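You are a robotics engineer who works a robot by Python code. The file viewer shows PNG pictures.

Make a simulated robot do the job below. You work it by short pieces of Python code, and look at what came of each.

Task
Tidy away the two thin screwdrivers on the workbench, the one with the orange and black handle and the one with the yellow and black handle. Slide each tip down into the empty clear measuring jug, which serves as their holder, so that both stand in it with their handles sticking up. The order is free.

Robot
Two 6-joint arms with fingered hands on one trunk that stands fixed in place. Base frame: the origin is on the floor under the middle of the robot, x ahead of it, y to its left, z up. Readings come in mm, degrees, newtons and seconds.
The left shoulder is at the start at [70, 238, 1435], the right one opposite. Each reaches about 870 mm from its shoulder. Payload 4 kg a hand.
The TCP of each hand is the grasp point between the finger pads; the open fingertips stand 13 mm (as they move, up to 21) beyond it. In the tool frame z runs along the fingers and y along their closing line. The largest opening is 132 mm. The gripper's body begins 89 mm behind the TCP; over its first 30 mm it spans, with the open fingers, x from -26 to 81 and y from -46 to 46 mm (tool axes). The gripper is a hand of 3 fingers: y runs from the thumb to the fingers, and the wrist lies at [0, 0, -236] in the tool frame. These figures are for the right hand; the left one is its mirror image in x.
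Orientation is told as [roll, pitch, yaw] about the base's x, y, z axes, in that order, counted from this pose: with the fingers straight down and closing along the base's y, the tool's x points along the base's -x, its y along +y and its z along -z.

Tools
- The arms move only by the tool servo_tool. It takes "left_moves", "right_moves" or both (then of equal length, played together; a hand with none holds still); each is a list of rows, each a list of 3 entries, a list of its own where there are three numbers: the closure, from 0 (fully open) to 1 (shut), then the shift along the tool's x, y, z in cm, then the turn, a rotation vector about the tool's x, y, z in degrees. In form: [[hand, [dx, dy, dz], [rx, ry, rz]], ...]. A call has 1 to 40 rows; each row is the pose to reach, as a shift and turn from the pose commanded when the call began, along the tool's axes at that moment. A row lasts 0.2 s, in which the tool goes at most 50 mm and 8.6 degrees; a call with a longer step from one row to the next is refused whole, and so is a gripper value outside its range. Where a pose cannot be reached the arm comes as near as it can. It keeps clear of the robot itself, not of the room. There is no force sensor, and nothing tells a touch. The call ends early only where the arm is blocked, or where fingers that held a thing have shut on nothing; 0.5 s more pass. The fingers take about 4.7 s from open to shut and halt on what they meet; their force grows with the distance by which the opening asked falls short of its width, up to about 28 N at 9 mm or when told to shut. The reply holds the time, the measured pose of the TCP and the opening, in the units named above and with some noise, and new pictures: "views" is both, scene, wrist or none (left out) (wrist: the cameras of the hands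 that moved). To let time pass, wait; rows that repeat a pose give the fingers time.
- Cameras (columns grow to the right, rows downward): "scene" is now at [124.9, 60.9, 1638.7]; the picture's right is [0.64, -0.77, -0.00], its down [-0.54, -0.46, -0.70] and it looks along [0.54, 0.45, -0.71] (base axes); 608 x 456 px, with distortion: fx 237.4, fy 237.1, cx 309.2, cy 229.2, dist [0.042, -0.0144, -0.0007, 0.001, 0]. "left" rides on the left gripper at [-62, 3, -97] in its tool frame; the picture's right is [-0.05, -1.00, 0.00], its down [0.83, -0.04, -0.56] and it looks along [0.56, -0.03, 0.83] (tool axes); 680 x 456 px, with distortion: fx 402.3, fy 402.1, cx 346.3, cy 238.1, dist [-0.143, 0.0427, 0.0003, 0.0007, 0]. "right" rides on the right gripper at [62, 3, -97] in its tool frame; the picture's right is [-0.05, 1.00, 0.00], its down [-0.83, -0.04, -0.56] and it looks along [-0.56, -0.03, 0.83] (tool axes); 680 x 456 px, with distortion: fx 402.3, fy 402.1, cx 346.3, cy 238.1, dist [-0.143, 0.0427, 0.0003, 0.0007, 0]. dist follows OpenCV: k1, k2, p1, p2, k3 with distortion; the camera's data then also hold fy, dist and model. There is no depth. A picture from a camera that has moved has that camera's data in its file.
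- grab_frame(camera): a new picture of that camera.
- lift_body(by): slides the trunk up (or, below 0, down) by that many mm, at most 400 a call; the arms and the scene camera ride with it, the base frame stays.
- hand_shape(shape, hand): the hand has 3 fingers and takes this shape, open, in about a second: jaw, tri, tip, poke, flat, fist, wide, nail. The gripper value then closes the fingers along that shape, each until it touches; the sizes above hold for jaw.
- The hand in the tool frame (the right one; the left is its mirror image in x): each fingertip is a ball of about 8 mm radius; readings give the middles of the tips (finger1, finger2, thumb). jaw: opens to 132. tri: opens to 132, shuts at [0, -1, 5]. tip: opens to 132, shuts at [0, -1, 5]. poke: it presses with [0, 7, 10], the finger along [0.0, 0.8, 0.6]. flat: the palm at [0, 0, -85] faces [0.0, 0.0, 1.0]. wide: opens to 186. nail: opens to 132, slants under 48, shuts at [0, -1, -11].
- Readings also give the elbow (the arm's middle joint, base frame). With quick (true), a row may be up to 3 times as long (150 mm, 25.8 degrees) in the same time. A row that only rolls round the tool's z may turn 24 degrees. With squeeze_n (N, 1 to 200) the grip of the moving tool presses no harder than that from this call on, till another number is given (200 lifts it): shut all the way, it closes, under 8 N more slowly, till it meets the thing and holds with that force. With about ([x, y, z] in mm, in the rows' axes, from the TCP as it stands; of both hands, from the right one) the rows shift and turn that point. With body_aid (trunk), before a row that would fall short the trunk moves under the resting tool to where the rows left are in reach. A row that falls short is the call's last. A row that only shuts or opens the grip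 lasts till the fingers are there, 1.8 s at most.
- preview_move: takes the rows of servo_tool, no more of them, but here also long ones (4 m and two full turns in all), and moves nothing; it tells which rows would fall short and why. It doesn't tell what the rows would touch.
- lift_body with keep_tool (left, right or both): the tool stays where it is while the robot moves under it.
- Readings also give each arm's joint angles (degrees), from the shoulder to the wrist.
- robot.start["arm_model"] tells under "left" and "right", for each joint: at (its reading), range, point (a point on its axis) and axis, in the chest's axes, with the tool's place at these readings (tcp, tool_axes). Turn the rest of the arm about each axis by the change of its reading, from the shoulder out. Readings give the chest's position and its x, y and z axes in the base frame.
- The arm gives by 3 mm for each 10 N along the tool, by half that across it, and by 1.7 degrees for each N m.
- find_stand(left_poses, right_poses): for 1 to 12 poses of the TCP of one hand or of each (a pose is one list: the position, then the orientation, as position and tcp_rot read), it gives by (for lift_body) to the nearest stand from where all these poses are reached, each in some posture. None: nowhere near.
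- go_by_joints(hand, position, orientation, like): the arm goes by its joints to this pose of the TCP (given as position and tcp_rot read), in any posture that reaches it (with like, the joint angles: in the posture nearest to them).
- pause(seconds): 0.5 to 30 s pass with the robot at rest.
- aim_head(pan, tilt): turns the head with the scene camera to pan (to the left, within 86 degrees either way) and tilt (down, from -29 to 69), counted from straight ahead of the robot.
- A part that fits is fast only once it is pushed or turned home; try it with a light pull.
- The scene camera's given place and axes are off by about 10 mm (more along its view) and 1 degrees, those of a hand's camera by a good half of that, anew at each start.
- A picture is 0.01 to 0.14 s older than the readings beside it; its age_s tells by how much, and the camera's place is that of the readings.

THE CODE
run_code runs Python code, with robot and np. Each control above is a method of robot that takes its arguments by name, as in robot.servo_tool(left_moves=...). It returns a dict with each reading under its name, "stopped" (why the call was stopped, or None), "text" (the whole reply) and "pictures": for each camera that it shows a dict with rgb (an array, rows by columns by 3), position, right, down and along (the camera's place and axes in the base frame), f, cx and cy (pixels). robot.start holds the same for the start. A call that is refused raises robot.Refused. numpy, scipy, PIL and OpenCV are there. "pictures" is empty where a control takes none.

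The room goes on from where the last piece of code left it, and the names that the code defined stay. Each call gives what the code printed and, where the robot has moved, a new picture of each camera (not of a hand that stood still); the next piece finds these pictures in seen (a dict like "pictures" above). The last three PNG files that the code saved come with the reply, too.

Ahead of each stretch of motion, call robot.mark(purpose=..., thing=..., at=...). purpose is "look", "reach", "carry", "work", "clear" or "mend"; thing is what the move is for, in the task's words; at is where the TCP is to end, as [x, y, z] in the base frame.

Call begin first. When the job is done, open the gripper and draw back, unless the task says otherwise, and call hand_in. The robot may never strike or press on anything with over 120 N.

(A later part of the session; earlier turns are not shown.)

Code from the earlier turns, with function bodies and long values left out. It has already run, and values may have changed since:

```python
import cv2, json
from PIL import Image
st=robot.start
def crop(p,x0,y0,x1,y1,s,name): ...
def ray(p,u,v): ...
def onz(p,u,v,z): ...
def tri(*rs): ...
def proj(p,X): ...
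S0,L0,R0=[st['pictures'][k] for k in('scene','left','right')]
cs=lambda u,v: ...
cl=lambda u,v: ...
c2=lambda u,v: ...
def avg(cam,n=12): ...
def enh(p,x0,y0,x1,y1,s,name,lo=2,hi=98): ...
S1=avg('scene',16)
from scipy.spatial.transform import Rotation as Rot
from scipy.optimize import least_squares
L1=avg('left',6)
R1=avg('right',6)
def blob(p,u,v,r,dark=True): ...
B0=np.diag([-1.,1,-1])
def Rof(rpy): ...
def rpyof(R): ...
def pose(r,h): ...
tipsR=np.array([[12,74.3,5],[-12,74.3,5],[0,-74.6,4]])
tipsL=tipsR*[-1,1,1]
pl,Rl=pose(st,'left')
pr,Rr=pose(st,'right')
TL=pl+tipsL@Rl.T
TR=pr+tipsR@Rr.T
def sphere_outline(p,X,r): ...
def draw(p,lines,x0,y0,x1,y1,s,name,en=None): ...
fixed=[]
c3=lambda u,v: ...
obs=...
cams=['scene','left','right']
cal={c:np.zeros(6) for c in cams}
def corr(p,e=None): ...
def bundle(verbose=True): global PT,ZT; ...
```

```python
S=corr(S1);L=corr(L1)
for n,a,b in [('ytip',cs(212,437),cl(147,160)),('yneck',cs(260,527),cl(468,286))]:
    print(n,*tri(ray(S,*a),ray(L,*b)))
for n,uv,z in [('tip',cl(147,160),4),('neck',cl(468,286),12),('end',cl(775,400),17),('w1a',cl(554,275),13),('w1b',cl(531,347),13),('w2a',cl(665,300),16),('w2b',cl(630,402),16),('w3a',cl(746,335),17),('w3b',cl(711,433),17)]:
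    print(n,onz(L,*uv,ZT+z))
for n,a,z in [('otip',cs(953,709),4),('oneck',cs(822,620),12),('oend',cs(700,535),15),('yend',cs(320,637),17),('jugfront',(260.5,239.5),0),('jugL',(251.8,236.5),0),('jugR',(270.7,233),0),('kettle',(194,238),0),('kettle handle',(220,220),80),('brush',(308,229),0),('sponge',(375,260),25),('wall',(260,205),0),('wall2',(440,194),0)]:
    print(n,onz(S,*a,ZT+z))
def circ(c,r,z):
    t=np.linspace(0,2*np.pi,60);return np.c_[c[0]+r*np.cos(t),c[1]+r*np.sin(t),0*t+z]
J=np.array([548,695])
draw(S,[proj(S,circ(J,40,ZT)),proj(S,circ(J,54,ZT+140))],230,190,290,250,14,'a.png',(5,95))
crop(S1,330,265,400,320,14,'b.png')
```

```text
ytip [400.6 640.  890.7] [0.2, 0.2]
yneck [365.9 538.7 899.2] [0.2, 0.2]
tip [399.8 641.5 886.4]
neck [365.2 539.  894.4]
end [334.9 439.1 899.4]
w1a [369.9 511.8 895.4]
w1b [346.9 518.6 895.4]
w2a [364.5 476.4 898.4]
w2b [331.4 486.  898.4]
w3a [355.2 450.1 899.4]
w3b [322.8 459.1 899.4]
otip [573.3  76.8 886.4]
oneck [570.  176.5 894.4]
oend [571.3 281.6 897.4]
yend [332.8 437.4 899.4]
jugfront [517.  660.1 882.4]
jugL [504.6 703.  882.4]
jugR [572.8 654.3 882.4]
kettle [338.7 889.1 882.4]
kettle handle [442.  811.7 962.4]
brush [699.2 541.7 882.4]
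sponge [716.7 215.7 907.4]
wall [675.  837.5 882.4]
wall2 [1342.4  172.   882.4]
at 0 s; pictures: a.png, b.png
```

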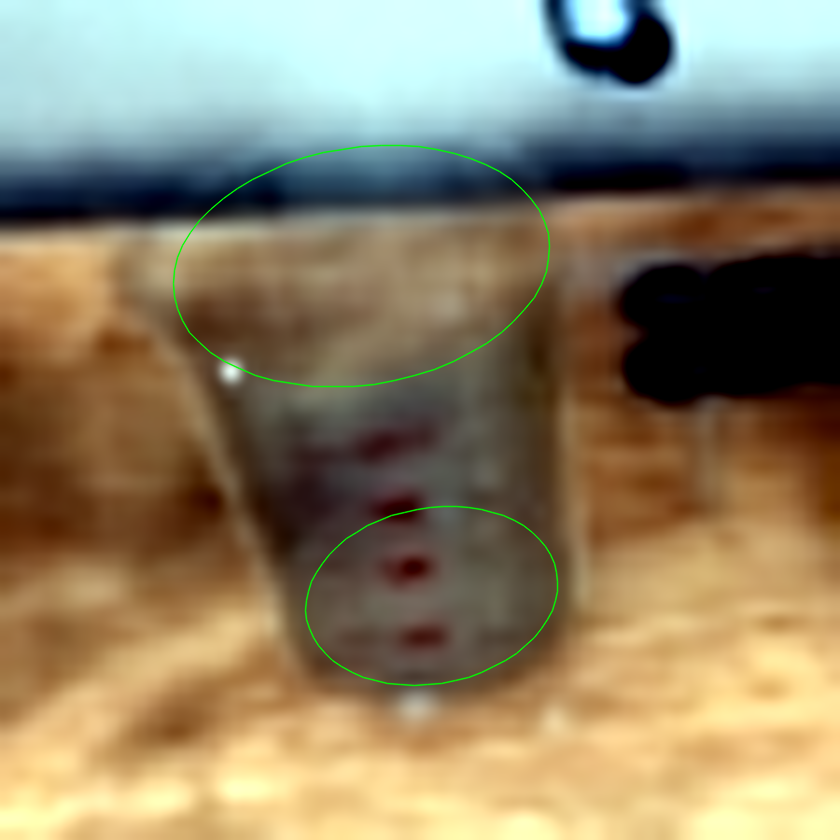

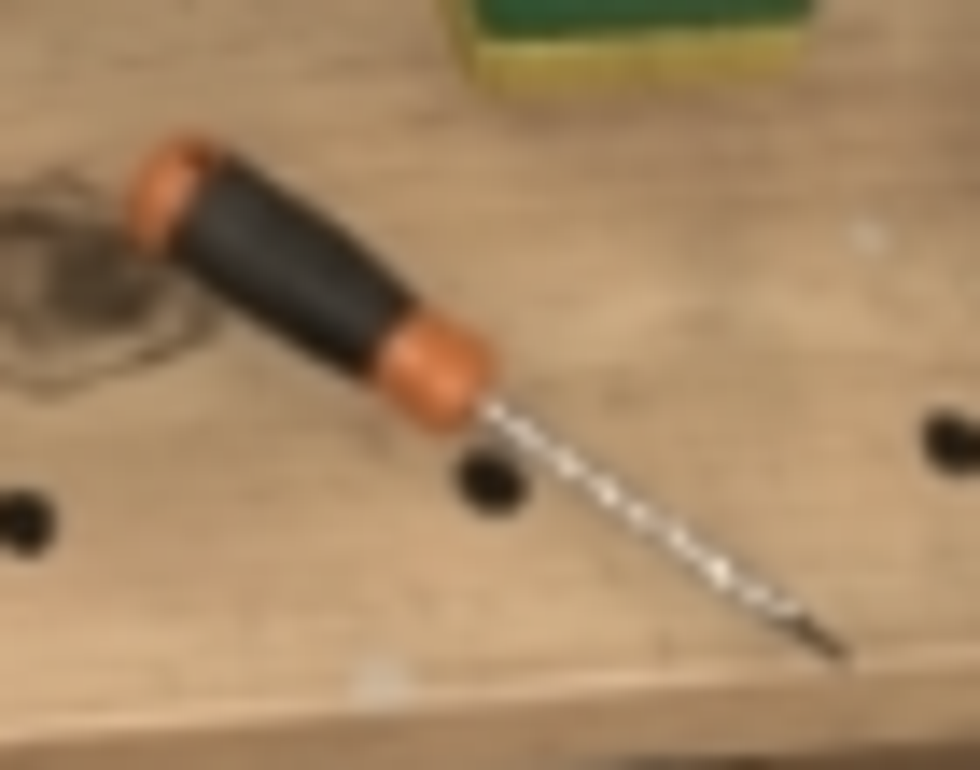

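```python
from scipy.spatial.transform import Slerp
AM=st['arm_model']['left']
CH=np.array(st['chest position']);CA=np.array(st['chest axes']).T
JI=[0,1,3,4,5,6];LO=np.array(AM['range'])[JI,0];HI=np.array(AM['range'])[JI,1]
def fk(q,dz=0,full=False):
    R=np.eye(3);t=np.zeros(3);pts=[]
    for a,i in zip(q,JI):
        ax=np.array(AM['axis'][i]);ax=ax/np.linalg.norm(ax);P=np.array(AM['point'][i])
        pts.append(CH+[0,0,dz]+CA@(R@P+t))
        Ri=Rot.from_rotvec(ax*np.radians(a-AM['at'][i])).as_matrix()
        t=R@(P-Ri@P)+t;R=R@Ri
    p=CH+[0,0,dz]+CA@(R@np.array(AM['tcp'])+t);Rt=CA@R@np.array(AM['tool_axes']).T
    return (p,Rt,pts) if full else (p,Rt)
def ik(p,R,q0,dz=0):
    def f(q):
        a,B=fk(q,dz);return np.r_[a-p,5*Rot.from_matrix(B@R.T).as_rotvec(degrees=True)]
    s=least_squares(f,np.clip(q0,LO+1e-3,HI-1e-3),bounds=(LO,HI));return s.x,np.linalg.norm(s.fun)
def Raz(az,tilt):
    # tool x toward azimuth az when tilt=0; tool z swings from straight down toward az by tilt
    return Rot.from_euler('z',az,degrees=True).as_matrix()@Rot.from_euler('y',-tilt,degrees=True).as_matrix()@np.diag([1.,-1,-1])
q0=np.array(st['left_joint angles'])[JI]
print(fk(q0)[0],rpyof(Raz(-180,0)))
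def sim(keys,q,dz=0,n=8):
    for (p0,a0,t0),(p1,a1,t1) in zip(keys[:-1],keys[1:]):
        for s in np.linspace(0,1,n+1)[1:]:
            p=np.array(p0)*(1-s)+np.array(p1)*s
            q,e=ik(p,Raz(a0+(a1-a0)*s,t0+(t1-t0)*s),q,dz)
            if s in(.5,1) or e>1: print(p,round(a0+(a1-a0)*s),round(t0+(t1-t0)*s),q,round(e,1),'elbow',fk(q,dz,True)[2][2])
        print()
keys=[(pl,-180,0),([571,280,990],-89,20),([571,250,905],-89,20),([560,270,1050],-89,25),([546,692,1230],25,105),([585,710,1050],25,88),([480,660,1120],30,80),([335,440,990],72,20),([345,470,905],72,20),([360,480,1050],72,35),([530,680,1230],50,115),([515,660,1050],45,130)]
sim(keys,q0)
```

```text
[ 403.1  475.1 1332.8] [0. 0. 0.]
[ 488.9  378.6 1160.5] -134 10 [-43.6 147.   94.3 -24.6  49.1 -48.5] 8.2 elbow [ 277.1  411.7 1608.6]
[ 509.4  354.  1117.8] -123 12 [-50.1 147.   92.2 -15.5  43.3 -45.3] 28.8 elbow [ 295.3  411.7 1584.2]
[ 529.9  329.3 1075.2] -112 15 [-56.4 147.   90.4  -3.7  37.8 -44.9] 49.6 elbow [ 310.3  411.7 1558.7]
[ 550.5  304.7 1032.6] -100 18 [-62.4 147.   88.9  11.6  33.1 -48.4] 71.6 elbow [ 322.   411.7 1532.8]
[571. 280. 990.] -89 20 [-66.  147.   90.2  28.2  28.2 -53.5] 96.7 elbow [ 327.6  411.7 1516.7]

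[571.  276.2 979.4] -89 20 [-66.  147.   91.4  29.6  26.7 -55. ] 102.9 elbow [ 327.6  411.7 1516.7]
[571.  272.5 968.8] -89 20 [-66.  147.   92.5  30.9  25.4 -56.6] 109.4 elbow [ 327.6  411.7 1516.7]
[571.  268.8 958.1] -89 20 [-66.  147.   93.6  32.4  24.1 -58.1] 116.4 elbow [ 327.6  411.7 1516.7]
[571.  265.  947.5] -89 20 [-66.  147.   94.6  33.8  22.9 -59.7] 123.8 elbow [ 327.6  411.7 1516.7]
[571.  261.2 936.9] -89 20 [-66.  147.   95.5  35.3  21.9 -61.3] 131.5 elbow [ 327.6  411.7 1516.7]
[571.  257.5 926.2] -89 20 [-66.  147.   96.4  36.8  20.9 -62.9] 139.4 elbow [ 327.6  411.7 1516.7]
[571.  253.8 915.6] -89 20 [-66.  147.   97.2  38.4  20.  -64.6] 147.7 elbow [ 327.6  411.7 1516.7]
[571. 250. 905.] -89 20 [-66.  147.   98.   39.9  19.1 -66.2] 156.1 elbow [ 327.6  411.7 1516.7]

[569.6 252.5 923.1] -89 21 [-66.  147.   97.   38.4  20.9 -64.5] 142.4 elbow [ 327.6  411.7 1516.7]
[568.2 255.  941.2] -89 21 [-66.  147.   95.8  36.9  22.8 -62.7] 129.3 elbow [ 327.6  411.7 1516.7]
[566.9 257.5 959.4] -89 22 [-66.  147.   94.5  35.5  24.9 -60.9] 117.0 elbow [ 327.6  411.7 1516.7]
[565.5 260.  977.5] -89 22 [-66.  147.   93.   34.   27.3 -59.1] 105.8 elbow [ 327.6  411.7 1516.7]
[564.1 262.5 995.6] -89 23 [-66.  147.   91.4  32.7  29.9 -57.3] 95.7 elbow [ 327.6  411.7 1516.7]
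[ 562.8  265.  1013.8] -89 24 [-65.3 147.   90.3  30.7  32.1 -54.9] 87.1 elbow [ 326.7  411.7 1519.7]
[ 561.4  267.5 1031.9] -89 24 [-63.3 147.   90.7  27.6  33.2 -51.3] 79.2 elbow [ 323.4  411.7 1528.9]
[ 560.  270. 1050.] -89 25 [-61.2 147.   91.   24.8  34.6 -47.9] 71.7 elbow [ 319.9  411.7 1538. ]

[ 558.2  322.8 1072.5] -75 35 [-65.9 147.   80.1  31.7  44.1 -39.9] 6.2 elbow [ 327.5  411.7 1517. ]
[ 553.  481. 1140.] -32 65 [-50.4 106.8  85.8  46.5  38.1 -49. ] 0.0 elbow [ 160.4  544.  1470.8]
[ 551.2  533.8 1162.5] -18 75 [-38.8  90.   86.8  47.4  31.  -55. ] 5.0 elbow [  93.2  557.7 1416. ]
[ 549.5  586.5 1185. ] -4 85 [-43.5  90.   87.2  80.9  39.7 -81.4] 7.6 elbow [  91.6  557.7 1414.2]
[ 546.  692. 1230.] 25 105 [ -17.7   64.5   81.4   92.9   39.8 -114.7] 0.0 elbow [  56.3  526.4 1294. ]

[ 565.5  701.  1140. ] 25 96 [  -5.    51.    67.4   69.9   26.1 -104.3] 0.0 elbow [  82.2  486.1 1231. ]
[ 585.  710. 1050.] 25 88 [  9.6  41.5  45.6  31.   22.1 -76.7] 0.0 elbow [ 139.3  449.7 1203.1]

[ 532.5  685.  1085. ] 28 84 [ -15.3   54.1   77.2  103.8   22.8 -132.1] 0.0 elbow [  49.   496.6 1245.3]
[ 480.  660. 1120.] 30 80 [ -52.8   90.    98.   135.2   54.8 -121. ] 2.0 elbow [  88.   557.7 1410.9]

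[ 461.9  632.5 1103.8] 35 72 [ -51.5   90.   106.1  149.8   58.2 -132.7] 7.5 elbow [  88.5  557.7 1411.3]
[ 443.8  605.  1087.5] 40 65 [ -49.6   90.   113.   163.4   62.2 -141.1] 6.4 elbow [  89.3  557.7 1411.9]
[ 425.6  577.5 1071.2] 46 58 [ -37.7   66.9  117.   164.    64.3 -165.4] 24.0 elbow [  16.6  531.9 1316.8]
[ 407.5  550.  1055. ] 51 50 [ -35.6   56.5  120.8  164.    69.9 -172. ] 43.3 elbow [  -8.9  504.3 1273.2]
[ 389.4  522.5 1038.8] 56 42 [ -36.8   50.2  124.3  164.    73.8 -172. ] 63.6 elbow [ -29.2  483.4 1252.5]
[ 371.2  495.  1022.5] 62 35 [ -37.5   43.   127.1  164.    77.  -172. ] 82.0 elbow [ -49.   455.8 1230.5]
[ 353.1  467.5 1006.2] 67 28 [ -37.3   35.   128.8  164.    79.9 -172. ] 97.5 elbow [ -65.6  420.8 1207.7]
[335. 440. 990.] 72 20 [ -35.9   26.1  129.3  164.    83.1 -172. ] 109.2 elbow [ -74.5  378.3 1184. ]

[336.2 443.8 979.4] 72 20 [ -35.1   25.7  127.   164.    81.7 -172. ] 108.2 elbow [ -71.8  376.3 1181.3]
[337.5 447.5 968.8] 72 20 [ -34.4   25.4  124.7  164.    80.2 -172. ] 107.3 elbow [ -68.9  374.4 1178.7]
[338.8 451.2 958.1] 72 20 [ -33.6   25.   122.4  164.    78.7 -172. ] 106.3 elbow [ -65.8  372.5 1176. ]
[340.  455.  947.5] 72 20 [ -32.7   24.6  120.1  164.    77.2 -172. ] 105.3 elbow [ -62.5  370.7 1173.4]
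[341.2 458.8 936.9] 72 20 [ -31.9   24.3  117.7  164.    75.7 -172. ] 104.4 elbow [ -59.   368.9 1170.7]
[342.5 462.5 926.2] 72 20 [ -31.    23.9  115.2  164.    74.2 -172. ] 103.4 elbow [ -55.3  367.1 1168.1]
[343.8 466.2 915.6] 72 20 [ -30.    23.6  112.7  164.    72.7 -172. ] 102.5 elbow [ -51.3  365.4 1165.4]
[345. 470. 905.] 72 20 [ -29.1   23.3  110.2  164.    71.1 -172. ] 101.5 elbow [ -47.1  363.7 1162.8]

[346.9 471.2 923.1] 72 22 [ -29.9   24.8  113.4  164.    73.5 -172. ] 98.0 elbow [ -49.4  371.7 1167.6]
[348.8 472.5 941.2] 72 24 [ -30.6   26.4  116.5  164.    76.  -172. ] 94.6 elbow [ -50.6  379.7 1172.4]
[350.6 473.8 959.4] 72 26 [ -31.1   28.1  119.3  164.    78.5 -172. ] 91.4 elbow [ -50.7  387.9 1177.1]
[352.5 475.  977.5] 72 28 [ -31.5   29.7  122.   164.    81.  -172. ] 88.3 elbow [ -49.9  396.1 1181.7]
[354.4 476.2 995.6] 72 29 [ -31.7   31.5  124.6  164.    83.5 -172. ] 85.6 elbow [ -48.2  404.4 1186.2]
[ 356.2  477.5 1013.8] 72 31 [ -31.7   33.2  127.   164.    86.1 -172. ] 83.0 elbow [ -45.6  412.6 1190.7]
[ 358.1  478.8 1031.9] 72 33 [ -31.6   35.   129.3  164.    88.7 -172. ] 80.8 elbow [ -42.3  420.8 1195.3]
[ 360.  480. 1050.] 72 35 [ -31.4   36.8  131.4  164.    91.2 -172. ] 78.9 elbow [ -38.3  429.  1199.9]

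[ 381.2  505.  1072.5] 69 45 [ -30.    44.3  129.7  164.    90.4 -172. ] 59.4 elbow [ -18.9  461.1 1221.2]
[ 402.5  530.  1095. ] 66 55 [ -28.5   51.4  127.5  164.    89.1 -172. ] 39.7 elbow [   1.   487.7 1244.7]
[ 423.8  555.  1117.5] 64 65 [ -26.8   58.   124.7  164.    87.2 -172. ] 24.1 elbow [  20.   508.9 1269.5]
[ 445.  580. 1140.] 61 75 [ -25.8   58.6  120.4  155.8   82.3 -172. ] 22.3 elbow [  24.2  510.7 1271.2]
[ 466.2  605.  1162.5] 58 85 [ -22.3   53.1  113.1  141.3   74.2 -172. ] 17.2 elbow [  24.7  493.6 1245.4]
[ 530.  680. 1230.] 50 115 [  -2.7   43.9   80.5   94.5   54.5 -146.3] 0.0 elbow [  89.1  459.6 1202.8]

[ 522.5  670.  1140. ] 48 122 [   8.2   31.7   50.6   59.6   62.7 -116.4] 0.0 elbow [ 138.3  405.7 1169.1]
[ 518.8  665.  1095. ] 46 126 [ 27.5  26.9  10.8  40.6  79.8 -96.1] 4.0 elbow [ 228.4  382.3 1195.1]
[ 516.9  662.5 1072.5] 46 128 [ 26.1  26.2  10.8  40.5  80.9 -95.4] 21.4 elbow [ 223.1  378.6 1189.5]
[ 515.  660. 1050.] 45 130 [ 24.7  25.5  10.8  40.4  82.  -94.8] 39.2 elbow [ 218.   374.9 1184.3]
at 0 s; pictures: none, as the robot has not moved
```

```python
rng=np.random.default_rng(0)
def allik(p,R,dz,n=24):
    out=[]
    for i in range(n):
        q,e=ik(np.array(p,float),R,rng.uniform(LO,HI),dz)
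        if e<1 and not any(np.abs(q-o).max()<2 for o in out): out.append(q)
    return sorted(out,key=lambda q:(round(q[1]),q[4]))
import time;t=time.time()
for dz in(0,-130,-260):
    print('dz',dz)
    for n,p,a,tl in [('og',[571,250,905],-89,20),('oabove',[546,692,1230],25,105),('oin',[585,710,1050],25,88),('yg',[345,470,905],72,20),('yab',[530,680,1230],50,115),('yin',[515,660,1050],45,130)]:
        print(' ',n,[q.round().astype(int).tolist() for q in allik(p,Raz(a,tl),dz,14)])
print(time.time()-t)
```

```text
dz 0
  og [[31, 10, 54, -151, 88, -6]]
  oabove [[-18, 64, 81, -87, -40, 65], [-18, 64, 81, 93, 40, -115]]
  oin [[10, 42, 46, -149, -22, 103], [10, 42, 46, 31, 22, -77]]
  yg [[-20, 37, 107, 15, -82, -5]]
  yab [[-3, 44, 81, -86, -54, 34], [-3, 44, 81, 95, 54, -146]]
  yin []
dz -130
  og [[32, 13, 76, -148, 108, 4]]
  oabove []
  oin [[-7, 61, 76, -70, -17, 45], [-7, 61, 76, 110, 17, -135]]
  yg [[-28, 75, 126, 43, -83, 21], [-43, 105, 126, -129, 60, -137]]
  yab [[-9, 67, 98, -56, -64, 21], [-9, 67, 98, 124, 64, -159]]
  yin [[7, 34, 54, -123, -67, 66], [7, 34, 54, 57, 67, -114]]
dz -260
  og []
  oabove []
  oin []
  yg []
  yab []
  yin [[-5, 50, 84, -95, -61, 44], [-5, 50, 84, 85, 61, -136]]
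5.807136535644531
at 0 s; pictures: none, as the robot has not moved
```

```python
rv=lambda ax,a:Rot.from_rotvec(np.array(ax,float)/np.linalg.norm(ax)*np.radians(a)).as_matrix()
LO0,HI0=LO.copy(),HI.copy()
LO[5]=-250
for dz in(40,0,-60,-130,-180):
    for tl in(0,10,20):
        print(dz,tl,[ik(np.array([571,250,907.]),rv([0,1,0],ro)@Raz(-89,tl),[31,10,54,20,-88,-170],dz)[0].round().astype(int).tolist() for ro in(-10,0,10)])
LO[:]=LO0
uz=lambda a:np.array([np.cos(np.radians(a)),np.sin(np.radians(a)),0])
def Rjug(A,gt,laz=0,lean=0):
    return rv(np.cross([0,0,1],uz(laz)),lean)@Raz(A+180,-(90-gt))
for dz in(0,-60,-130):
  for A in(50,75,100,125):
    out=[]
    for p,R in [(np.array([546,692,1230.]),Rjug(A,15)),(np.array([546,692,1050.])+45*uz(A),Rjug(A,15,A,21)),(np.array([546,692,1050.])-45*uz(A),Rjug(A,15,A+180,21))]:
        q,e=ik(p,R,[0,45,70,-60,-40,-130],dz);out.append((q.round().astype(int).tolist(),round(e)))
    print(dz,A,out)
```

```text
40 0 [[22, 2, 65, 2, -77, -180], [32, 1, 50, 1, -82, -180], [49, 1, 18, 1, -77, -180]]
40 10 [[22, 6, 63, 17, -76, -185], [32, 6, 48, 15, -81, -184], [53, 5, 11, 13, -74, -187]]
40 20 [[24, 11, 58, 31, -75, -191], [34, 9, 42, 28, -80, -190], [52, 8, 11, 25, -75, -193]]
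0 0 [[21, 2, 73, 2, -84, -179], [30, 1, 60, 1, -90, -180], [41, 1, 40, 1, -92, -180]]
0 10 [[21, 7, 71, 17, -83, -182], [30, 6, 59, 15, -90, -182], [42, 5, 39, 13, -91, -183]]
0 20 [[22, 11, 67, 32, -82, -187], [31, 10, 54, 29, -88, -186], [44, 9, 32, 25, -89, -187]]
-60 0 [[22, 2, 83, 2, -95, -179], [30, 2, 71, 1, -101, -180], [39, 1, 55, 1, -104, -180]]
-60 10 [[22, 8, 81, 18, -93, -180], [30, 7, 70, 16, -100, -180], [39, 6, 54, 14, -104, -180]]
-60 20 [[22, 13, 78, 33, -91, -181], [30, 11, 66, 30, -98, -181], [40, 10, 51, 27, -102, -181]]
-130 0 [[25, 2, 91, 2, -106, -179], [33, 2, 80, 2, -112, -179], [41, 2, 64, 1, -115, -180]]
-130 10 [[25, 9, 90, 19, -104, -176], [33, 8, 79, 18, -111, -177], [41, 6, 64, 16, -115, -177]]
-130 20 [[25, 15, 87, 35, -101, -176], [32, 13, 76, 32, -108, -176], [40, 11, 62, 29, -113, -176]]
-180 0 [[29, 2, 95, 2, -114, -179], [36, 2, 81, 2, -115, -179], [48, 2, 58, 1, -115, -180]]
-180 10 [[29, 9, 94, 20, -112, -174], [35, 8, 82, 20, -115, -175], [46, 7, 59, 16, -115, -177]]
-180 20 [[28, 16, 91, 37, -108, -172], [35, 14, 81, 34, -115, -172], [43, 12, 63, 32, -115, -174]]
0 50 [([-16, 81, 101, -3, -58, -172], 10), ([51, 35, 2, -69, -9, -172], 81), ([-2, 31, 68, -88, -46, -144], 0)]
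0 75 [([-10, 75, 105, -2, -79, -172], 76), ([57, 29, 2, -57, -40, -172], 54), ([19, 20, 49, -87, -66, -155], 0)]
0 100 [([74, 23, 2, -72, -79, -170], 42), ([62, 29, 2, -47, -60, -172], 6), ([46, 15, 11, -86, -82, -148], 39)]
0 125 [([71, 23, 11, -66, -96, -170], 31), ([60, 29, 11, -39, -79, -164], 46), ([52, 16, 11, -75, -94, -154], 117)]
-60 50 [([-14, 90, 103, 7, -62, -172], 4), ([-66, 129, 74, 27, -26, -129], 1), ([-7, 38, 83, -72, -49, -157], 0)]
-60 75 [([-9, 85, 107, 8, -82, -172], 68), ([-12, 72, 93, 13, -63, -172], 101), ([14, 23, 66, -78, -67, -169], 0)]
-60 100 [([79, 23, 2, -74, -82, -172], 54), ([67, 29, 2, -50, -65, -172], 27), ([51, 16, 11, -87, -84, -152], 13)]
-60 125 [([79, 23, 5, -70, -97, -172], 24), ([65, 30, 11, -41, -84, -168], 31), ([56, 17, 11, -78, -96, -159], 95)]
-130 50 [([-11, 101, 103, 18, -63, -172], 16), ([-50, 122, 80, 39, -30, -153], 0), ([-12, 48, 95, -55, -56, -166], 0)]
-130 75 [([-36, 135, 94, 48, -72, -144], 0), ([-60, 136, 71, 69, -43, -150], 0), ([14, 26, 74, -75, -69, -172], 27)]
-130 100 [([84, 23, 2, -77, -84, -172], 72), ([73, 29, 2, -53, -70, -172], 53), ([42, 18, 38, -83, -87, -171], 0)]
-130 125 [([87, 23, 2, -74, -98, -172], 30), ([74, 30, 8, -45, -88, -172], 19), ([61, 17, 11, -81, -99, -164], 72)]
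at 0 s; pictures: none, as the robot has not moved
```

```python
FL=np.diag([-1.,-1,1])
JC=np.array([546,692,0.])
def fmt(q,e): return str(q.round().astype(int).tolist())+('' if e<1 else '!%d'%e)
for dz in(0,-60):
  print('dz',dz,'yg',fmt(*ik(np.array([345,470,907.]),Raz(72,18),[-20,37,107,15,-82,-5],dz)),'og',fmt(*ik(np.array([571,250,907.]),Raz(-89,18)@FL,[30,10,60,15,-82,-5],dz)))
  for laz in(100,140,180,230,280,320):
    for A in(20,40,60,80):
        o=[]
        for p,R in [(JC+30*uz(laz)+[0,0,1215],Rjug(A,18,laz,10)),(JC+40*uz(laz)+[0,0,1050],Rjug(A,18,laz,21))]:
            q,e=ik(p,R@FL,[0,45,70,-70,-40,40],dz);o.append(fmt(q,e))
        print(laz,A,*o)
```

```text
dz 0 yg [-20, 39, 107, 19, -82, -5] og [31, 9, 55, 26, -88, -5]
100 20 [-29, 90, 74, -93, -10, 112]!34 [-2, 57, 53, -28, 18, 16]
100 40 [-23, 90, 90, 7, -35, 18]!20 [-6, 57, 70, 13, -18, -16]
100 60 [4, 65, 92, 6, -65, -12] [6, 49, 72, 1, -46, -12]
100 80 [26, 44, 81, -17, -84, -22] [24, 39, 61, -13, -65, -12]
140 20 [-38, 90, 77, -77, -27, 97]!43 [-9, 53, 56, -153, -25, 139]
140 40 [-30, 90, 94, -13, -43, 38]!30 [-13, 53, 73, -55, -21, 50]
140 60 [-8, 72, 98, 0, -65, 6] [-4, 48, 79, -24, -43, 18]
140 80 [18, 47, 88, -17, -84, -12] [11, 39, 73, -22, -63, 9]
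180 20 [-42, 90, 84, -66, -38, 80]!44 [-11, 48, 58, -137, -33, 109]
180 40 [-34, 90, 99, -22, -53, 43]!24 [-12, 44, 72, -82, -33, 59]
180 60 [-9, 66, 102, -13, -68, 8] [-4, 38, 76, -55, -47, 32]
180 80 [14, 44, 92, -27, -84, -8] [9, 31, 72, -47, -64, 23]
230 20 [-39, 90, 91, -51, -40, 55]!40 [-13, 46, 67, -120, -28, 73]
230 40 [-34, 90, 103, -21, -58, 32]!7 [-7, 37, 72, -88, -37, 39]
230 60 [-2, 53, 101, -26, -70, -6] [3, 28, 68, -78, -52, 27]
230 80 [16, 35, 90, -43, -82, -13] [17, 22, 56, -76, -67, 27]
280 20 [-30, 90, 94, -26, -31, 25]!31 [-10, 49, 77, -55, -16, 0]
280 40 [-15, 74, 103, -12, -53, -4] [-2, 36, 76, -60, -35, -4]
280 60 [7, 45, 97, -29, -70, -23] [10, 25, 64, -73, -52, 2]
280 80 [23, 30, 82, -50, -80, -21] [29, 18, 38, -84, -68, 17]
320 20 [-23, 90, 91, 4, -23, -4]!19 [-2, 51, 76, 11, -23, -64]
320 40 [-4, 68, 98, 1, -53, -24] [5, 39, 76, -26, -40, -38]
320 60 [14, 43, 92, -23, -71, -33] [17, 27, 64, -53, -54, -22]
320 80 [29, 29, 76, -47, -80, -28] [39, 19, 29, -76, -66, 1]
dz -60 yg [-22, 52, 116, 29, -86, 4] og [30, 11, 67, 27, -98, 0]
100 20 [-17, 90, 71, -40, 6, 55]!56 [-14, 69, 66, -9, 11, 13]
100 40 [-12, 90, 91, 22, -40, -1]!37 [-14, 70, 79, 13, -22, -2]
100 60 [7, 72, 95, 14, -70, -13] [4, 57, 81, 9, -53, -12]
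100 80 [31, 46, 84, -15, -89, -27] [24, 43, 70, -8, -74, -16]
140 20 [-28, 90, 74, -86, -17, 103]!73 [-22, 65, 70, -119, -23, 120]
140 40 [-19, 90, 95, 1, -46, 21]!52 [-23, 67, 84, -39, -29, 50]
140 60 [-14, 90, 102, 13, -66, 17]!3 [-9, 58, 88, -14, -50, 18]
140 80 [23, 50, 92, -14, -89, -17] [10, 45, 82, -15, -71, 5]
180 20 [-34, 90, 83, -63, -32, 75]!77 [-22, 59, 73, -109, -32, 93]
180 40 [-25, 90, 101, -12, -55, 30]!49 [-20, 55, 85, -61, -38, 49]
180 60 [-18, 90, 106, 3, -72, 23] [-8, 46, 88, -42, -54, 25]
180 80 [18, 48, 96, -23, -89, -13] [7, 37, 83, -39, -71, 15]
230 20 [-30, 90, 92, -41, -36, 42]!71 [-22, 57, 81, -92, -30, 56]
230 40 [-25, 90, 105, -13, -60, 21]!31 [-13, 46, 85, -68, -41, 26]
230 60 [-1, 62, 107, -17, -76, -7] [-1, 34, 82, -65, -56, 15]
230 80 [20, 39, 95, -38, -86, -19] [13, 25, 71, -67, -70, 15]
280 20 [-19, 90, 95, -4, -31, 1]!55 [-17, 61, 88, -37, -24, -6]
280 40 [-19, 90, 106, -2, -58, 5]!11 [-6, 44, 88, -44, -42, -14]
280 60 [10, 51, 102, -21, -76, -28] [7, 30, 78, -61, -56, -10]
280 80 [26, 32, 88, -46, -84, -29] [23, 21, 58, -75, -70, 1]
320 20 [-12, 90, 91, 29, -28, -31]!37 [-6, 61, 85, 15, -29, -57]
320 40 [-7, 83, 102, 11, -55, -17] [3, 45, 86, -16, -48, -42]
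320 60 [18, 48, 96, -17, -77, -39] [15, 31, 75, -44, -60, -32]
320 80 [33, 31, 81, -44, -84, -36] [31, 21, 51, -67, -70, -15]
at 0 s; pictures: none, as the robot has not moved
```

```python
for p in([345,450,1040],[360,455,1080],[380,460,1090],[340,445,1080]):
    q,e=ik(np.array(p,float),Raz(72,18),[-20,37,107,15,-82,-5]);print(p,fmt(q,e),fk(q,0,True)[2][2])
for laz in(0,20,45,70):
    for A in(50,60,70):
        o=[]
        for p,R in [(JC+30*uz(laz)+[0,0,1215],Rjug(A,18,laz,10)),(JC+40*uz(laz)+[0,0,1050],Rjug(A,18,laz,21))]:
            q,e=ik(p,R,[0,45,70,-10,-40,150],0);o.append(fmt(q,e))
        print(laz,A,*o)
q1,e=ik(np.array([360,455,1060.]),Raz(72,18),[-20,37,107,15,-82,-5])
for s in np.linspace(0,1,9):
    p,R,pts=fk(q0+(q1-q0)*s,0,True);print(p,pts[2],pts[4])
```

```text
[345, 450, 1040] [-23, 69, 127, 42, -89, 18] [  51.4  536.1 1316.7]
[360, 455, 1080] [-22, 82, 128, 53, -84, 23] [  81.5  554.8 1383.5]
[380, 460, 1090] [-12, 69, 125, 48, -97, 13] [  75.9  535.7 1314.5]
[340, 445, 1080] [-28, 90, 132, 55, -79, 32]!6 [  96.5  557.7 1421.1]
0 50 [11, 56, 92, 1, -64, 144] [17, 37, 67, -15, -51, 135]
0 60 [19, 46, 88, -13, -72, 142] [24, 31, 61, -30, -57, 143]
0 70 [27, 37, 81, -27, -77, 143] [32, 26, 49, -44, -61, 152]
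20 50 [11, 58, 90, 6, -63, 145] [19, 40, 66, -4, -52, 133]
20 60 [20, 48, 86, -8, -72, 143] [25, 35, 60, -19, -58, 140]
20 70 [27, 40, 80, -22, -78, 144] [33, 29, 49, -33, -62, 148]
45 50 [8, 63, 89, 12, -60, 150] [17, 45, 65, 8, -49, 135]
45 60 [18, 52, 86, -1, -71, 147] [23, 39, 61, -6, -57, 142]
45 70 [27, 43, 80, -15, -78, 146] [32, 34, 52, -20, -62, 147]
70 50 [1, 70, 91, 15, -55, 161] [10, 50, 68, 14, -42, 144]
70 60 [13, 57, 88, 4, -69, 154] [17, 44, 65, 2, -53, 149]
70 70 [23, 48, 83, -9, -78, 151] [25, 39, 59, -9, -61, 153]
[ 403.1  475.1 1332.8] [  90.3  527.7 1572. ] [ 402.6  474.9 1569.2]
[ 463.3  376.6 1314.9] [  97.7  539.5 1541.6] [ 406.6  471.7 1523.8]
[ 518.8  312.4 1339.5] [ 102.1  548.5 1509.9] [ 406.4  465.5 1480.2]
[ 570.2  305.  1370.6] [ 103.4  554.5 1477.3] [ 402.2  456.6 1439.1]
[ 607.8  348.4 1369.8] [ 101.3  557.4 1444.5] [ 394.5  445.4 1400.9]
[ 614.2  413.2 1317.6] [  96.1  557.2 1411.9] [ 383.6  432.3 1366.1]
[ 574.   463.9 1224.5] [  87.7  553.9 1380.1] [ 370.2  417.7 1335. ]
[ 484.3  477.6 1125.3] [  76.4  547.6 1349.7] [ 354.6  402.  1307.9]
[ 360.  455. 1060.] [  62.3  538.2 1321. ] [ 337.5  385.6 1284.8]
at 0 s; pictures: none, as the robot has not moved
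```

```python
P1=np.array([348,452,1045.]);Rg=Raz(72,18)
q1,e=ik(P1,Rg,[-20,37,107,15,-82,-5]);print(q1,rpyof(Rg))
robot.mark(purpose='reach',thing='screwdriver with the yellow and black handle',at=[345,470,908])
try:
    r=robot.go_by_joints(hand='left',position=P1.tolist(),orientation=rpyof(Rg).tolist(),like=np.insert(q1,2,0).tolist())
    print(r['text'])
except robot.Refused as ex: print('refused',ex)
```

```text
[-23.   70.4 127.   43.7 -88.3  18.2] [   0.   18. -108.]
clock: 6.7
left_position: [349.0, 452.3, 1044.3]
left_tcp_rot: [-0.1, 18.0, -108.3]
left_finger_gap: 131.9
left_shape: jaw
left_fingertips: [[-12.2, 73.6, 5.2], [11.9, 75.3, 5.4], [-0.3, -74.5, 3.5]]
left_joint angles: [-24.0, 72.2, 0.0, 127.7, 44.5, -87.1, 19.7]
left_elbow: [54.3, 544.6, 1332.1]
right_position: [656.8, -237.6, 1160.7]
right_tcp_rot: [-0.1, 0.1, 0.0]
right_finger_gap: 132.0
right_shape: jaw
right_fingertips: [[12.3, 73.8, 5.9], [-11.8, 74.4, 4.9], [0.0, -74.6, 4.1]]
right_joint angles: [57.6, 0.0, 0.0, 58.0, -0.1, -115.6, -90.0]
right_elbow: [355.5, -235.6, 1288.5]
trunk travel left (down, up): [-881.0, 59.0]
chest position: [3.5, 0.9, 1434.5]
chest axes: [[1.0, 0.0, -0.0025], [0.0, 1.0, -0.001], [0.0025, 0.001, 1.0]]
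head pan, tilt: [40.1, 45.0]
at 7 s; pictures: scene, left
```

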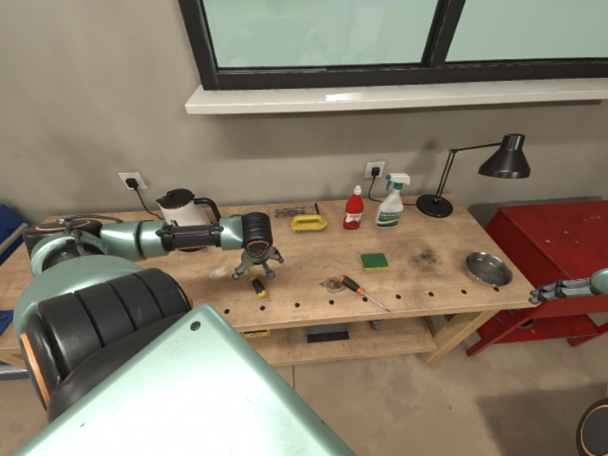

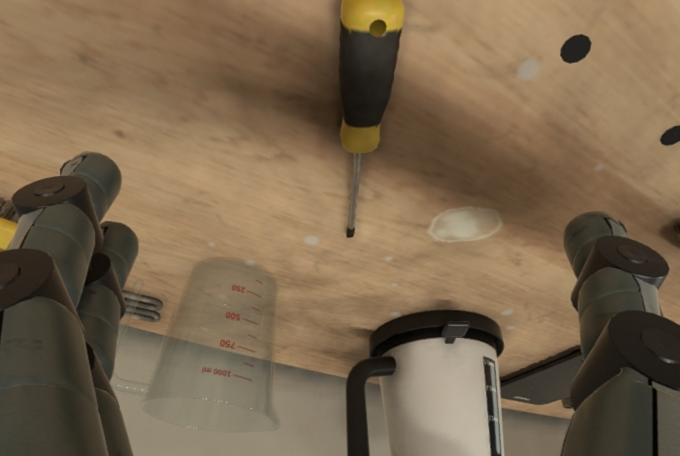

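```python
r_pre=r
L2=avg('left',8);L2['cam']='left'
obs+=[(L2,('h',0),blob(L2,575,48,22)),(L2,('t','spot'),blob(L2,311,240,11,False)),(L2,('t','spot2'),blob(L2,528,69,17,False)),(L2,('t','stain'),(465,225))]
obs+=[(L2,('p','ytip'),(350,237)),(L1,('p','ytip'),cl(147,160)),(S1,('p','ytip'),cs(212,437)),(L2,('p','yhole'),(378,28.5)),(L1,('p','yhole'),cl(734,407))]
bundle();print(PT)
enh(L2,100,240,300,445,5,'a.png',10,99.5)
crop(L2,300,0,440,250,4,'b.png')
```

```text
scene [-1.31, -3.05, -20.48, -0.23, 0.47, 0.26] [2.4, 3.12, 1.76, 0.24, 0.17, 0.13]
left [-0.69, -1.88, 3.49, 0.05, 0.01, -0.07] [0.9, 0.83, 0.96, 0.13, 0.16, 0.15]
right [-1.09, -1.54, -4.43, -0.15, 0.06, 0.23] [1.22, 1.04, 1.25, 0.26, 0.28, 0.19]
ZT 883.5223272755513 1.8241754805230752 holes [222.6 505.7  84.4 -84.7] 119.50625005147678 cost 9.630558822951858
[ 0.2 -0.5 -0.1  0.1  0.   0.1 -0.3 -0.3 -0.4 -0.2  0.2 -0.2 -0.4 -0.4
  0.2  0.5  0.5  0.1  0.2  0.2  0.1  0.1  0.   0.2  0.1  0.1  0.1  0.
  0.  -0.1  0.1 -0.1  0.9  0.6 -1.1 -0.3  0.3  0.1 -0.2 -0.7 -0.3  0.6
 -0.2  0.3 -0.1  0.2 -0.8  0.3  0.2  0.4  0.3  0.2 -0.   0.1  0.6 -0.5
 -0.3 -0.1 -0.4 -0.8 -0.1  0.1  0.  -0.  -0.2  0.3 -0.1 -0.  -0.1  0.1
  0.3  0.1 -0.1  0.3  0.1 -0.2  0.4  0.2  0.9 -0.6 -0.1 -0.6  0.3  0.2
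  0.1  0.5 -0.1 -0.9 -0.3 -0.4  0.1  0.6]
{('p', 'yhole'): array([335.8, 453.9, 915.1]), ('p', 'ytip'): array([400.5, 640.8, 891.1]), ('t', 'spot'): array([438.6, 644.5, 883.5]), ('t', 'spot2'): array([250.6, 514.3, 883.5]), ('t', 'spot3'): array([ 844.1, -142.4,  883.5]), ('t', 'stain'): array([298.3, 657.3, 883.5])}
at 7 s; pictures: a.png, b.png
```

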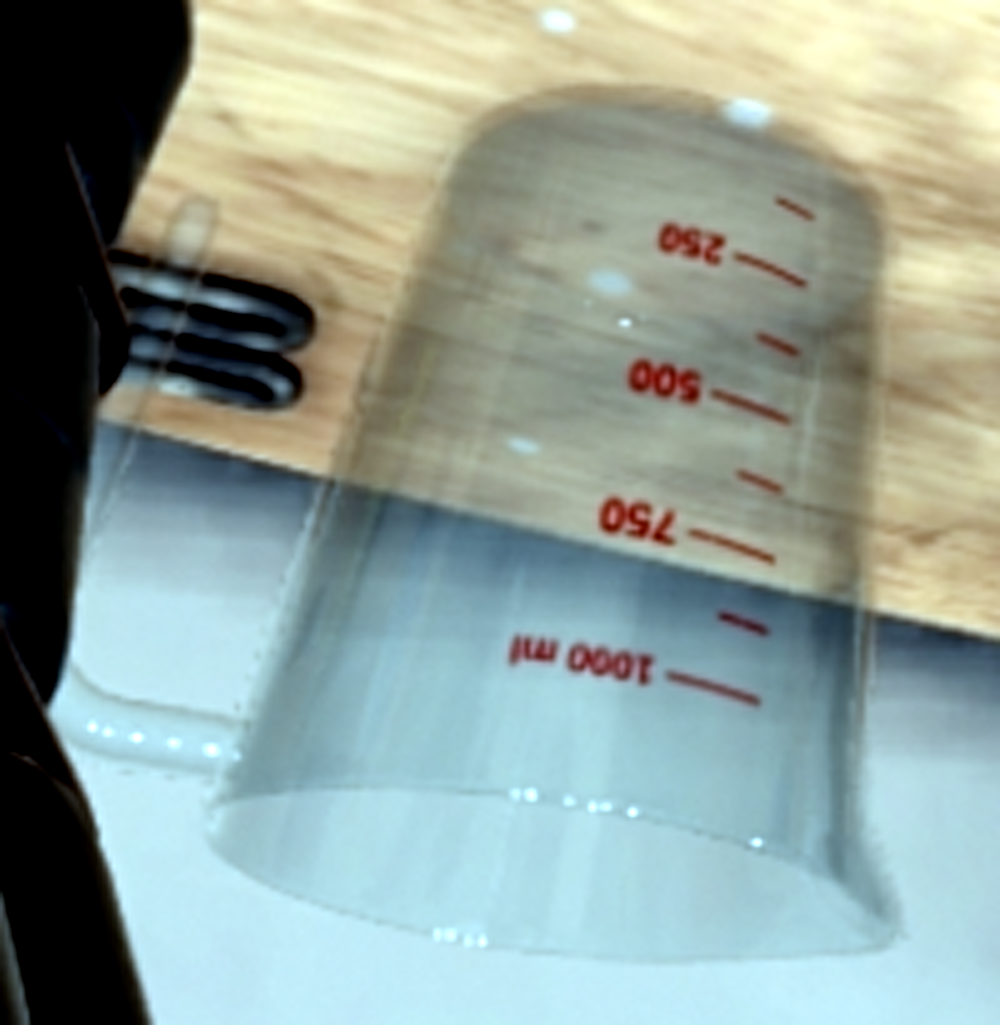

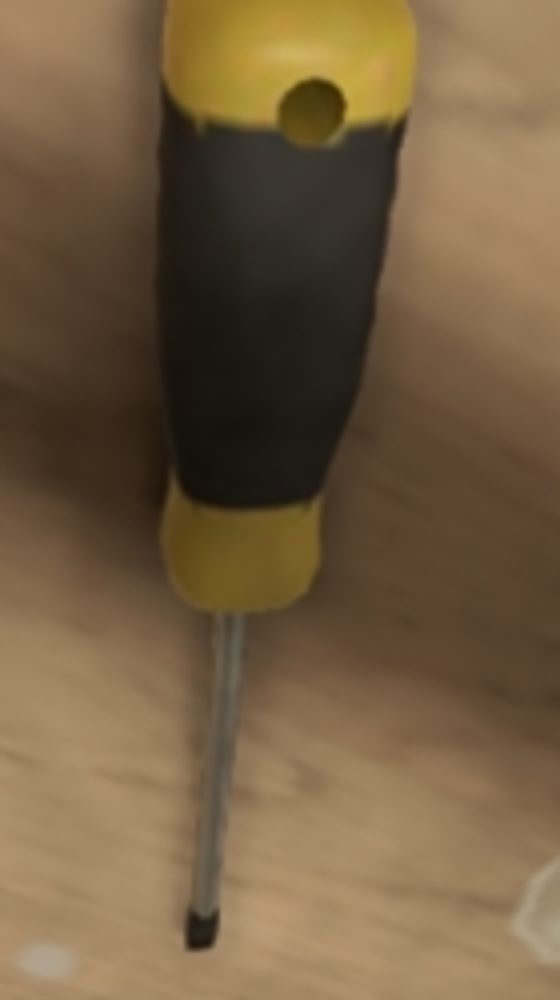

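```python
Lc=corr(L2);S=corr(S1);La=corr(L1)
cj=lambda u,v:(100+(u+.5)/5-.5,240+(v+.5)/5-.5)
rim=[cj(*a) for a in [(207,822),(260,797),(380,786),(520,795),(630,812),(757,845),(260,878),(350,915),(460,940),(570,955)]]
bot=[cj(*a) for a in [(480,125),(540,92),(620,83),(700,95),(800,135),(860,175)]]
side=[cj(*a) for a in [(440,185),(380,340),(320,490),(265,670),(887,260),(880,450),(872,600),(865,760)]]
def jres(x):
    c=x[:2];r0,r1,h=x[2:]
    o=[np.linalg.norm(onz(Lc,*u,ZT+h)[:2]-c)-r1 for u in rim]+[np.linalg.norm(onz(Lc,*u,ZT+2)[:2]-c)-r0 for u in bot]
    zs=np.linspace(0,h,300)
    def sd(p,u):
        oo,d=ray(p,*u);P=oo+np.outer((ZT+zs-oo[2])/d[2],d);return (np.linalg.norm(P[:,:2]-c,axis=1)-(r0+(r1-r0)*zs/h)).min()
    o+=[2*sd(Lc,u) for u in side]
    return o
s=least_squares(jres,[546,692,42,55,140]);print(s.x,s.fun)
JX=s.x
draw(L2,[proj(Lc,circ(JX,JX[2],ZT+2)),proj(Lc,circ(JX,JX[3],ZT+JX[4]))],100,240,300,445,4,'a.png',(10,99.5))
draw(S1,[proj(S,circ(JX,JX[2],ZT+2)),proj(S,circ(JX,JX[3],ZT+JX[4]))],230,190,290,250,12,'b.png',(5,95))
cb=lambda u,v:(300+(u+.5)/4-.5,(v+.5)/4-.5)
for a,b,z in [((163,70),(412,85),16.5),((158,180),(393,195),16),((157,290),(376,303),15.5),((163,390),(352,402),15),((172,480),(323,490),14),((162,535),(322,545),13.5),((216,612),(245,614),12.5)]:
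    A=onz(Lc,*cb(*a),ZT+z);B=onz(Lc,*cb(*b),ZT+z);print((A+B)/2,np.linalg.norm(A-B))
print('end',onz(La,*cl(775,400),ZT+17))
```

```text
[547.1 693.8  48.2  59.  146.1] [-0.5 -0.9  0.3  1.   1.2  0.5 -1.6  0.8  0.9  1.  -1.   0.5  1.   0.2
 -1.3 -0.1  0.2  0.4  1.6 -2.2 -0.4  0.4 -0.3 -0.7]
[338.6 454.7 900. ] 32.96291150216115
[343.7 469.5 899.5] 32.715583422596254
[348.8 485.8 899. ] 32.12528570071739
[354.1 502.2 898.5] 29.19742498798518
[359.7 518.5 897.5] 24.55979638697118
[363.3 529.4 897. ] 26.877144413578318
[369.3 545.  896. ] 5.106592425654025
end [335.6 440.2 900.5]
at 7 s; pictures: a.png, b.png
```

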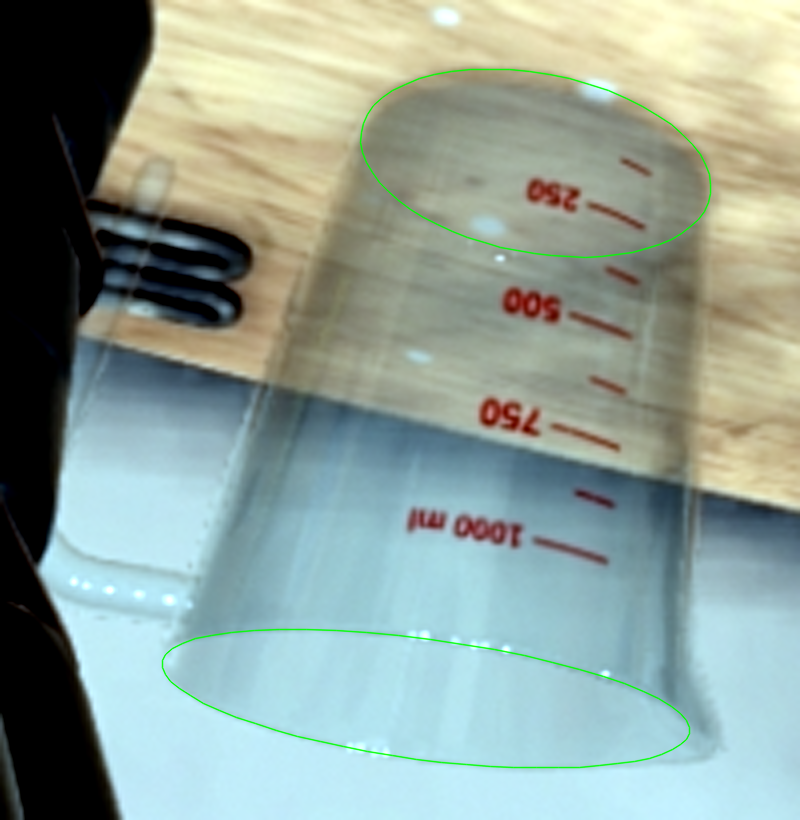

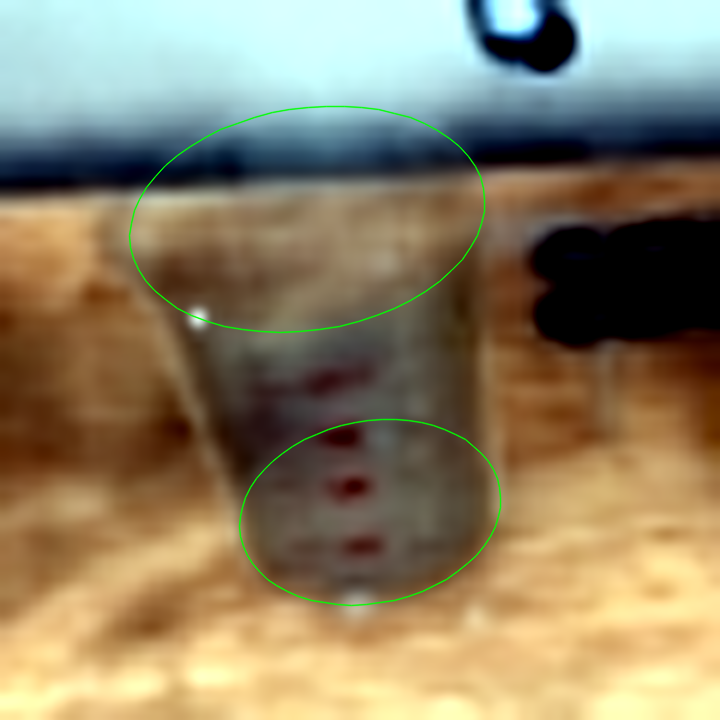

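```python
def torows(path,base):
    p0,R0=base
    return [[float(g),(R0.T@(np.array(p)-p0)/10).tolist(),Rot.from_matrix(R0.T@R).as_rotvec(degrees=True).tolist()] for g,p,R in path]
def show(r):
    print('stopped',r['stopped'],'t',r['clock'])
    for k in('left_position','left_tcp_rot','left_finger_gap','left_fingertips','left_joint angles','chest position'): print(' ',k,r[k])
def go(path,**kw):
    global r
    r=robot.servo_tool(left_moves=torows(path,pose(r,'left')),**kw);show(r);return r
ease=lambda s:s*s*(3-2*s)
Ry=Raz(71.6,18);Py=np.array([342.8,466.7,899.0])-Ry@[0,0,10.5]
p0,R0_=pose(r,'left');n=14
path=[(min(0.58,0.58*(i+1)/13),p0+(Py-p0)*ease((i+1)/n),Ry) for i in range(n)]
robot.mark(purpose='reach',thing='screwdriver with the yellow and black handle',at=Py.tolist())
print(Py);go(path);
```

```text
[341.8 463.6 909. ]
stopped None t 10.0
  left_position [339.9, 463.6, 909.4]
  left_tcp_rot [-0.1, 17.9, -108.3]
  left_finger_gap 54.7
  left_fingertips [[-12.0, 36.1, 6.5], [12.6, 34.2, 5.8], [0.5, -36.5, 4.1]]
  left_joint angles [-21.6, 39.8, 0.0, 109.3, 18.8, -82.2, -3.6]
  chest position [3.3, 0.6, 1434.5]
at 10 s; pictures: scene, left
```

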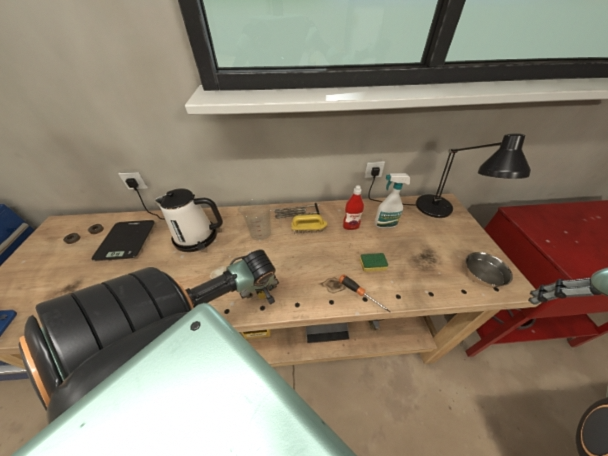

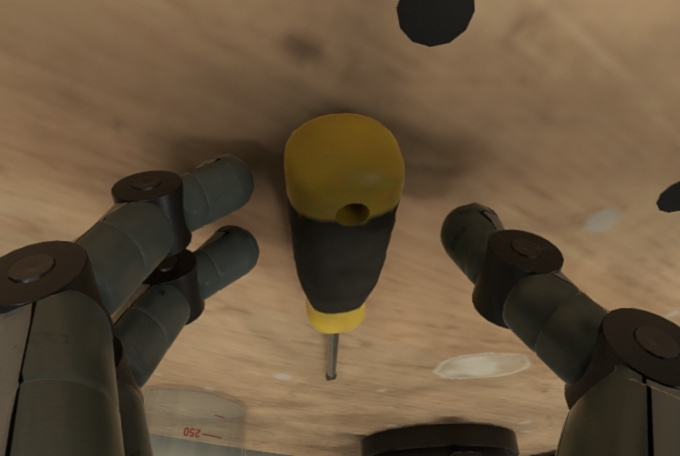

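```python
L3=avg('left',5);L3['cam']='left'
obs+=[(L3,('p','ytip'),(331,379.5)),(L3,('p','yhole'),(352,214.5)),(L3,('t','spot2'),blob(L3,603,219,24,False)),(L3,('t','spot'),(283,376.5)),(L3,('t','knot'),blob(L3,303,46,30)),(L1,('t','knot'),cl(824,370))]
bundle();print(PT)
Lc=corr(L3);p,R=pose(r,'left');T=p+np.array(r['left_fingertips'])@R.T;print(T)
draw(L3,[sphere_outline(Lc,X,8) for X in T]+[sphere_outline(Lc,np.array(X),16.4) for X in([338.6,454.7,900],[343.7,469.5,899.5],[348.8,485.8,899])],140,80,540,400,3,'a.png')
```

```text
scene [-1.01, -3.49, -20.85, -0.29, 0.45, 0.24] [2.39, 3.09, 1.74, 0.24, 0.17, 0.13]
left [-0.42, -1.44, 3.61, 0.16, -0.07, -0.16] [0.81, 0.79, 0.94, 0.12, 0.15, 0.14]
right [-0.47, -1.67, -4.01, -0.22, -0.18, 0.2] [1.17, 1.03, 1.22, 0.26, 0.24, 0.19]
ZT 881.2195607892276 1.3121600976529417 holes [222.3 506.5  84.7 -84.9] 119.8836127807521 cost 12.483414302164844
[ 0.2 -0.4 -0.1  0.1 -0.   0.2 -0.3 -0.2 -0.4 -0.2  0.2 -0.2 -0.4 -0.4
  0.3  0.5  0.3  0.4  0.2  0.4  0.1  0.3  0.1  0.3  0.2  0.1  0.3  0.
  0.2 -0.1 -0.2  0.   0.8  0.7 -0.9 -0.5  0.3 -0.1 -0.2 -0.8 -0.2  0.6
 -0.2  0.2 -0.1  0.1 -0.8  0.2  0.2  0.4  0.3  0.2 -0.3  0.4  1.1 -0.6
 -0.6 -0.  -0.3 -0.8  0.3 -0.8 -0.3 -0.5 -0.2  0.3 -0.4 -0.4 -0.3 -0.5
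 -0.1  0.5  0.3  0.2  0.2  0.1 -0.2  0.  -0.1 -0.  -0.2  0.3  0.3  0.
 -0.1  0.2  0.  -0.2  0.2  0.2  0.7 -0.6 -0.1 -0.8  0.2  0.   0.1  0.4
  0.1 -1.  -0.  -0.4 -0.   0.6]
{('p', 'yhole'): array([336.3, 454.8, 911.6]), ('p', 'ytip'): array([401.2, 643.2, 887.2]), ('t', 'knot'): array([341.7, 424.1, 881.2]), ('t', 'spot'): array([439.3, 646.1, 881.2]), ('t', 'spot2'): array([250.5, 515.1, 881.2]), ('t', 'spot3'): array([ 846.1, -143.3,  881.2]), ('t', 'stain'): array([298.3, 658.8, 881.2])}
[[371.2 443.3 899.5]
 [376.7 466.  907.7]
 [305.8 476.7 905.7]]
at 10 s; pictures: a.png
```

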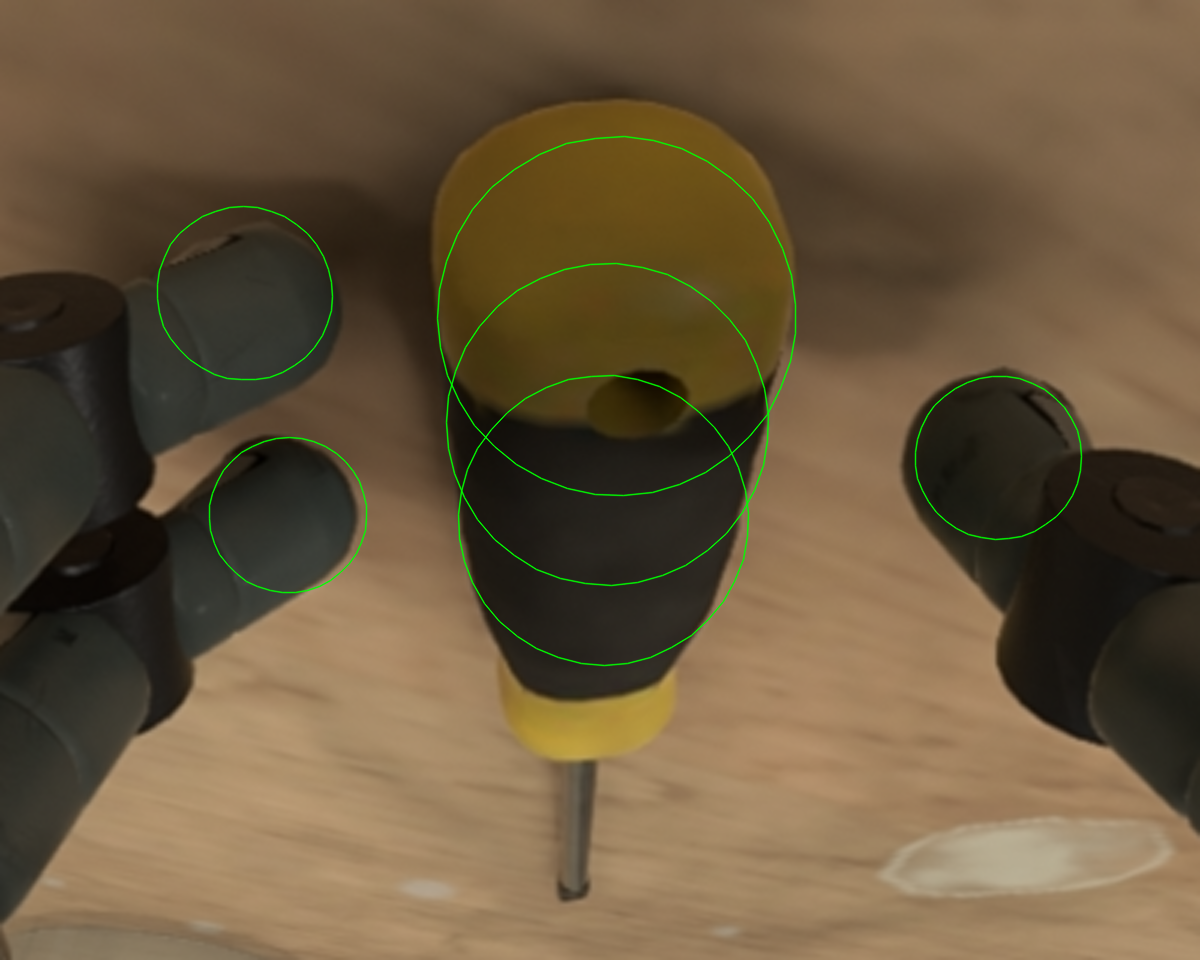

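```python
p,R=pose(r,'left');Pg=p+[2.2,2.8,-9.3]
robot.mark(purpose='reach',thing='screwdriver with the yellow and black handle',at=Pg.tolist())
go([(0.6,p+(Pg-p)*0.6,R),(0.62,Pg,R),(1,Pg,R)],squeeze_n=22);
```

```text
stopped None t 12.5
  left_position [342.2, 467.3, 901.2]
  left_tcp_rot [-0.1, 17.9, -108.3]
  left_finger_gap 26.4
  left_fingertips [[-12.3, 18.2, 5.5], [12.5, 21.8, 5.7], [-0.6, -22.2, 3.2]]
  left_joint angles [-20.6, 38.4, 0.0, 107.1, 17.9, -81.0, -5.1]
  chest position [3.4, 0.6, 1434.5]
at 12 s; pictures: scene, left
```

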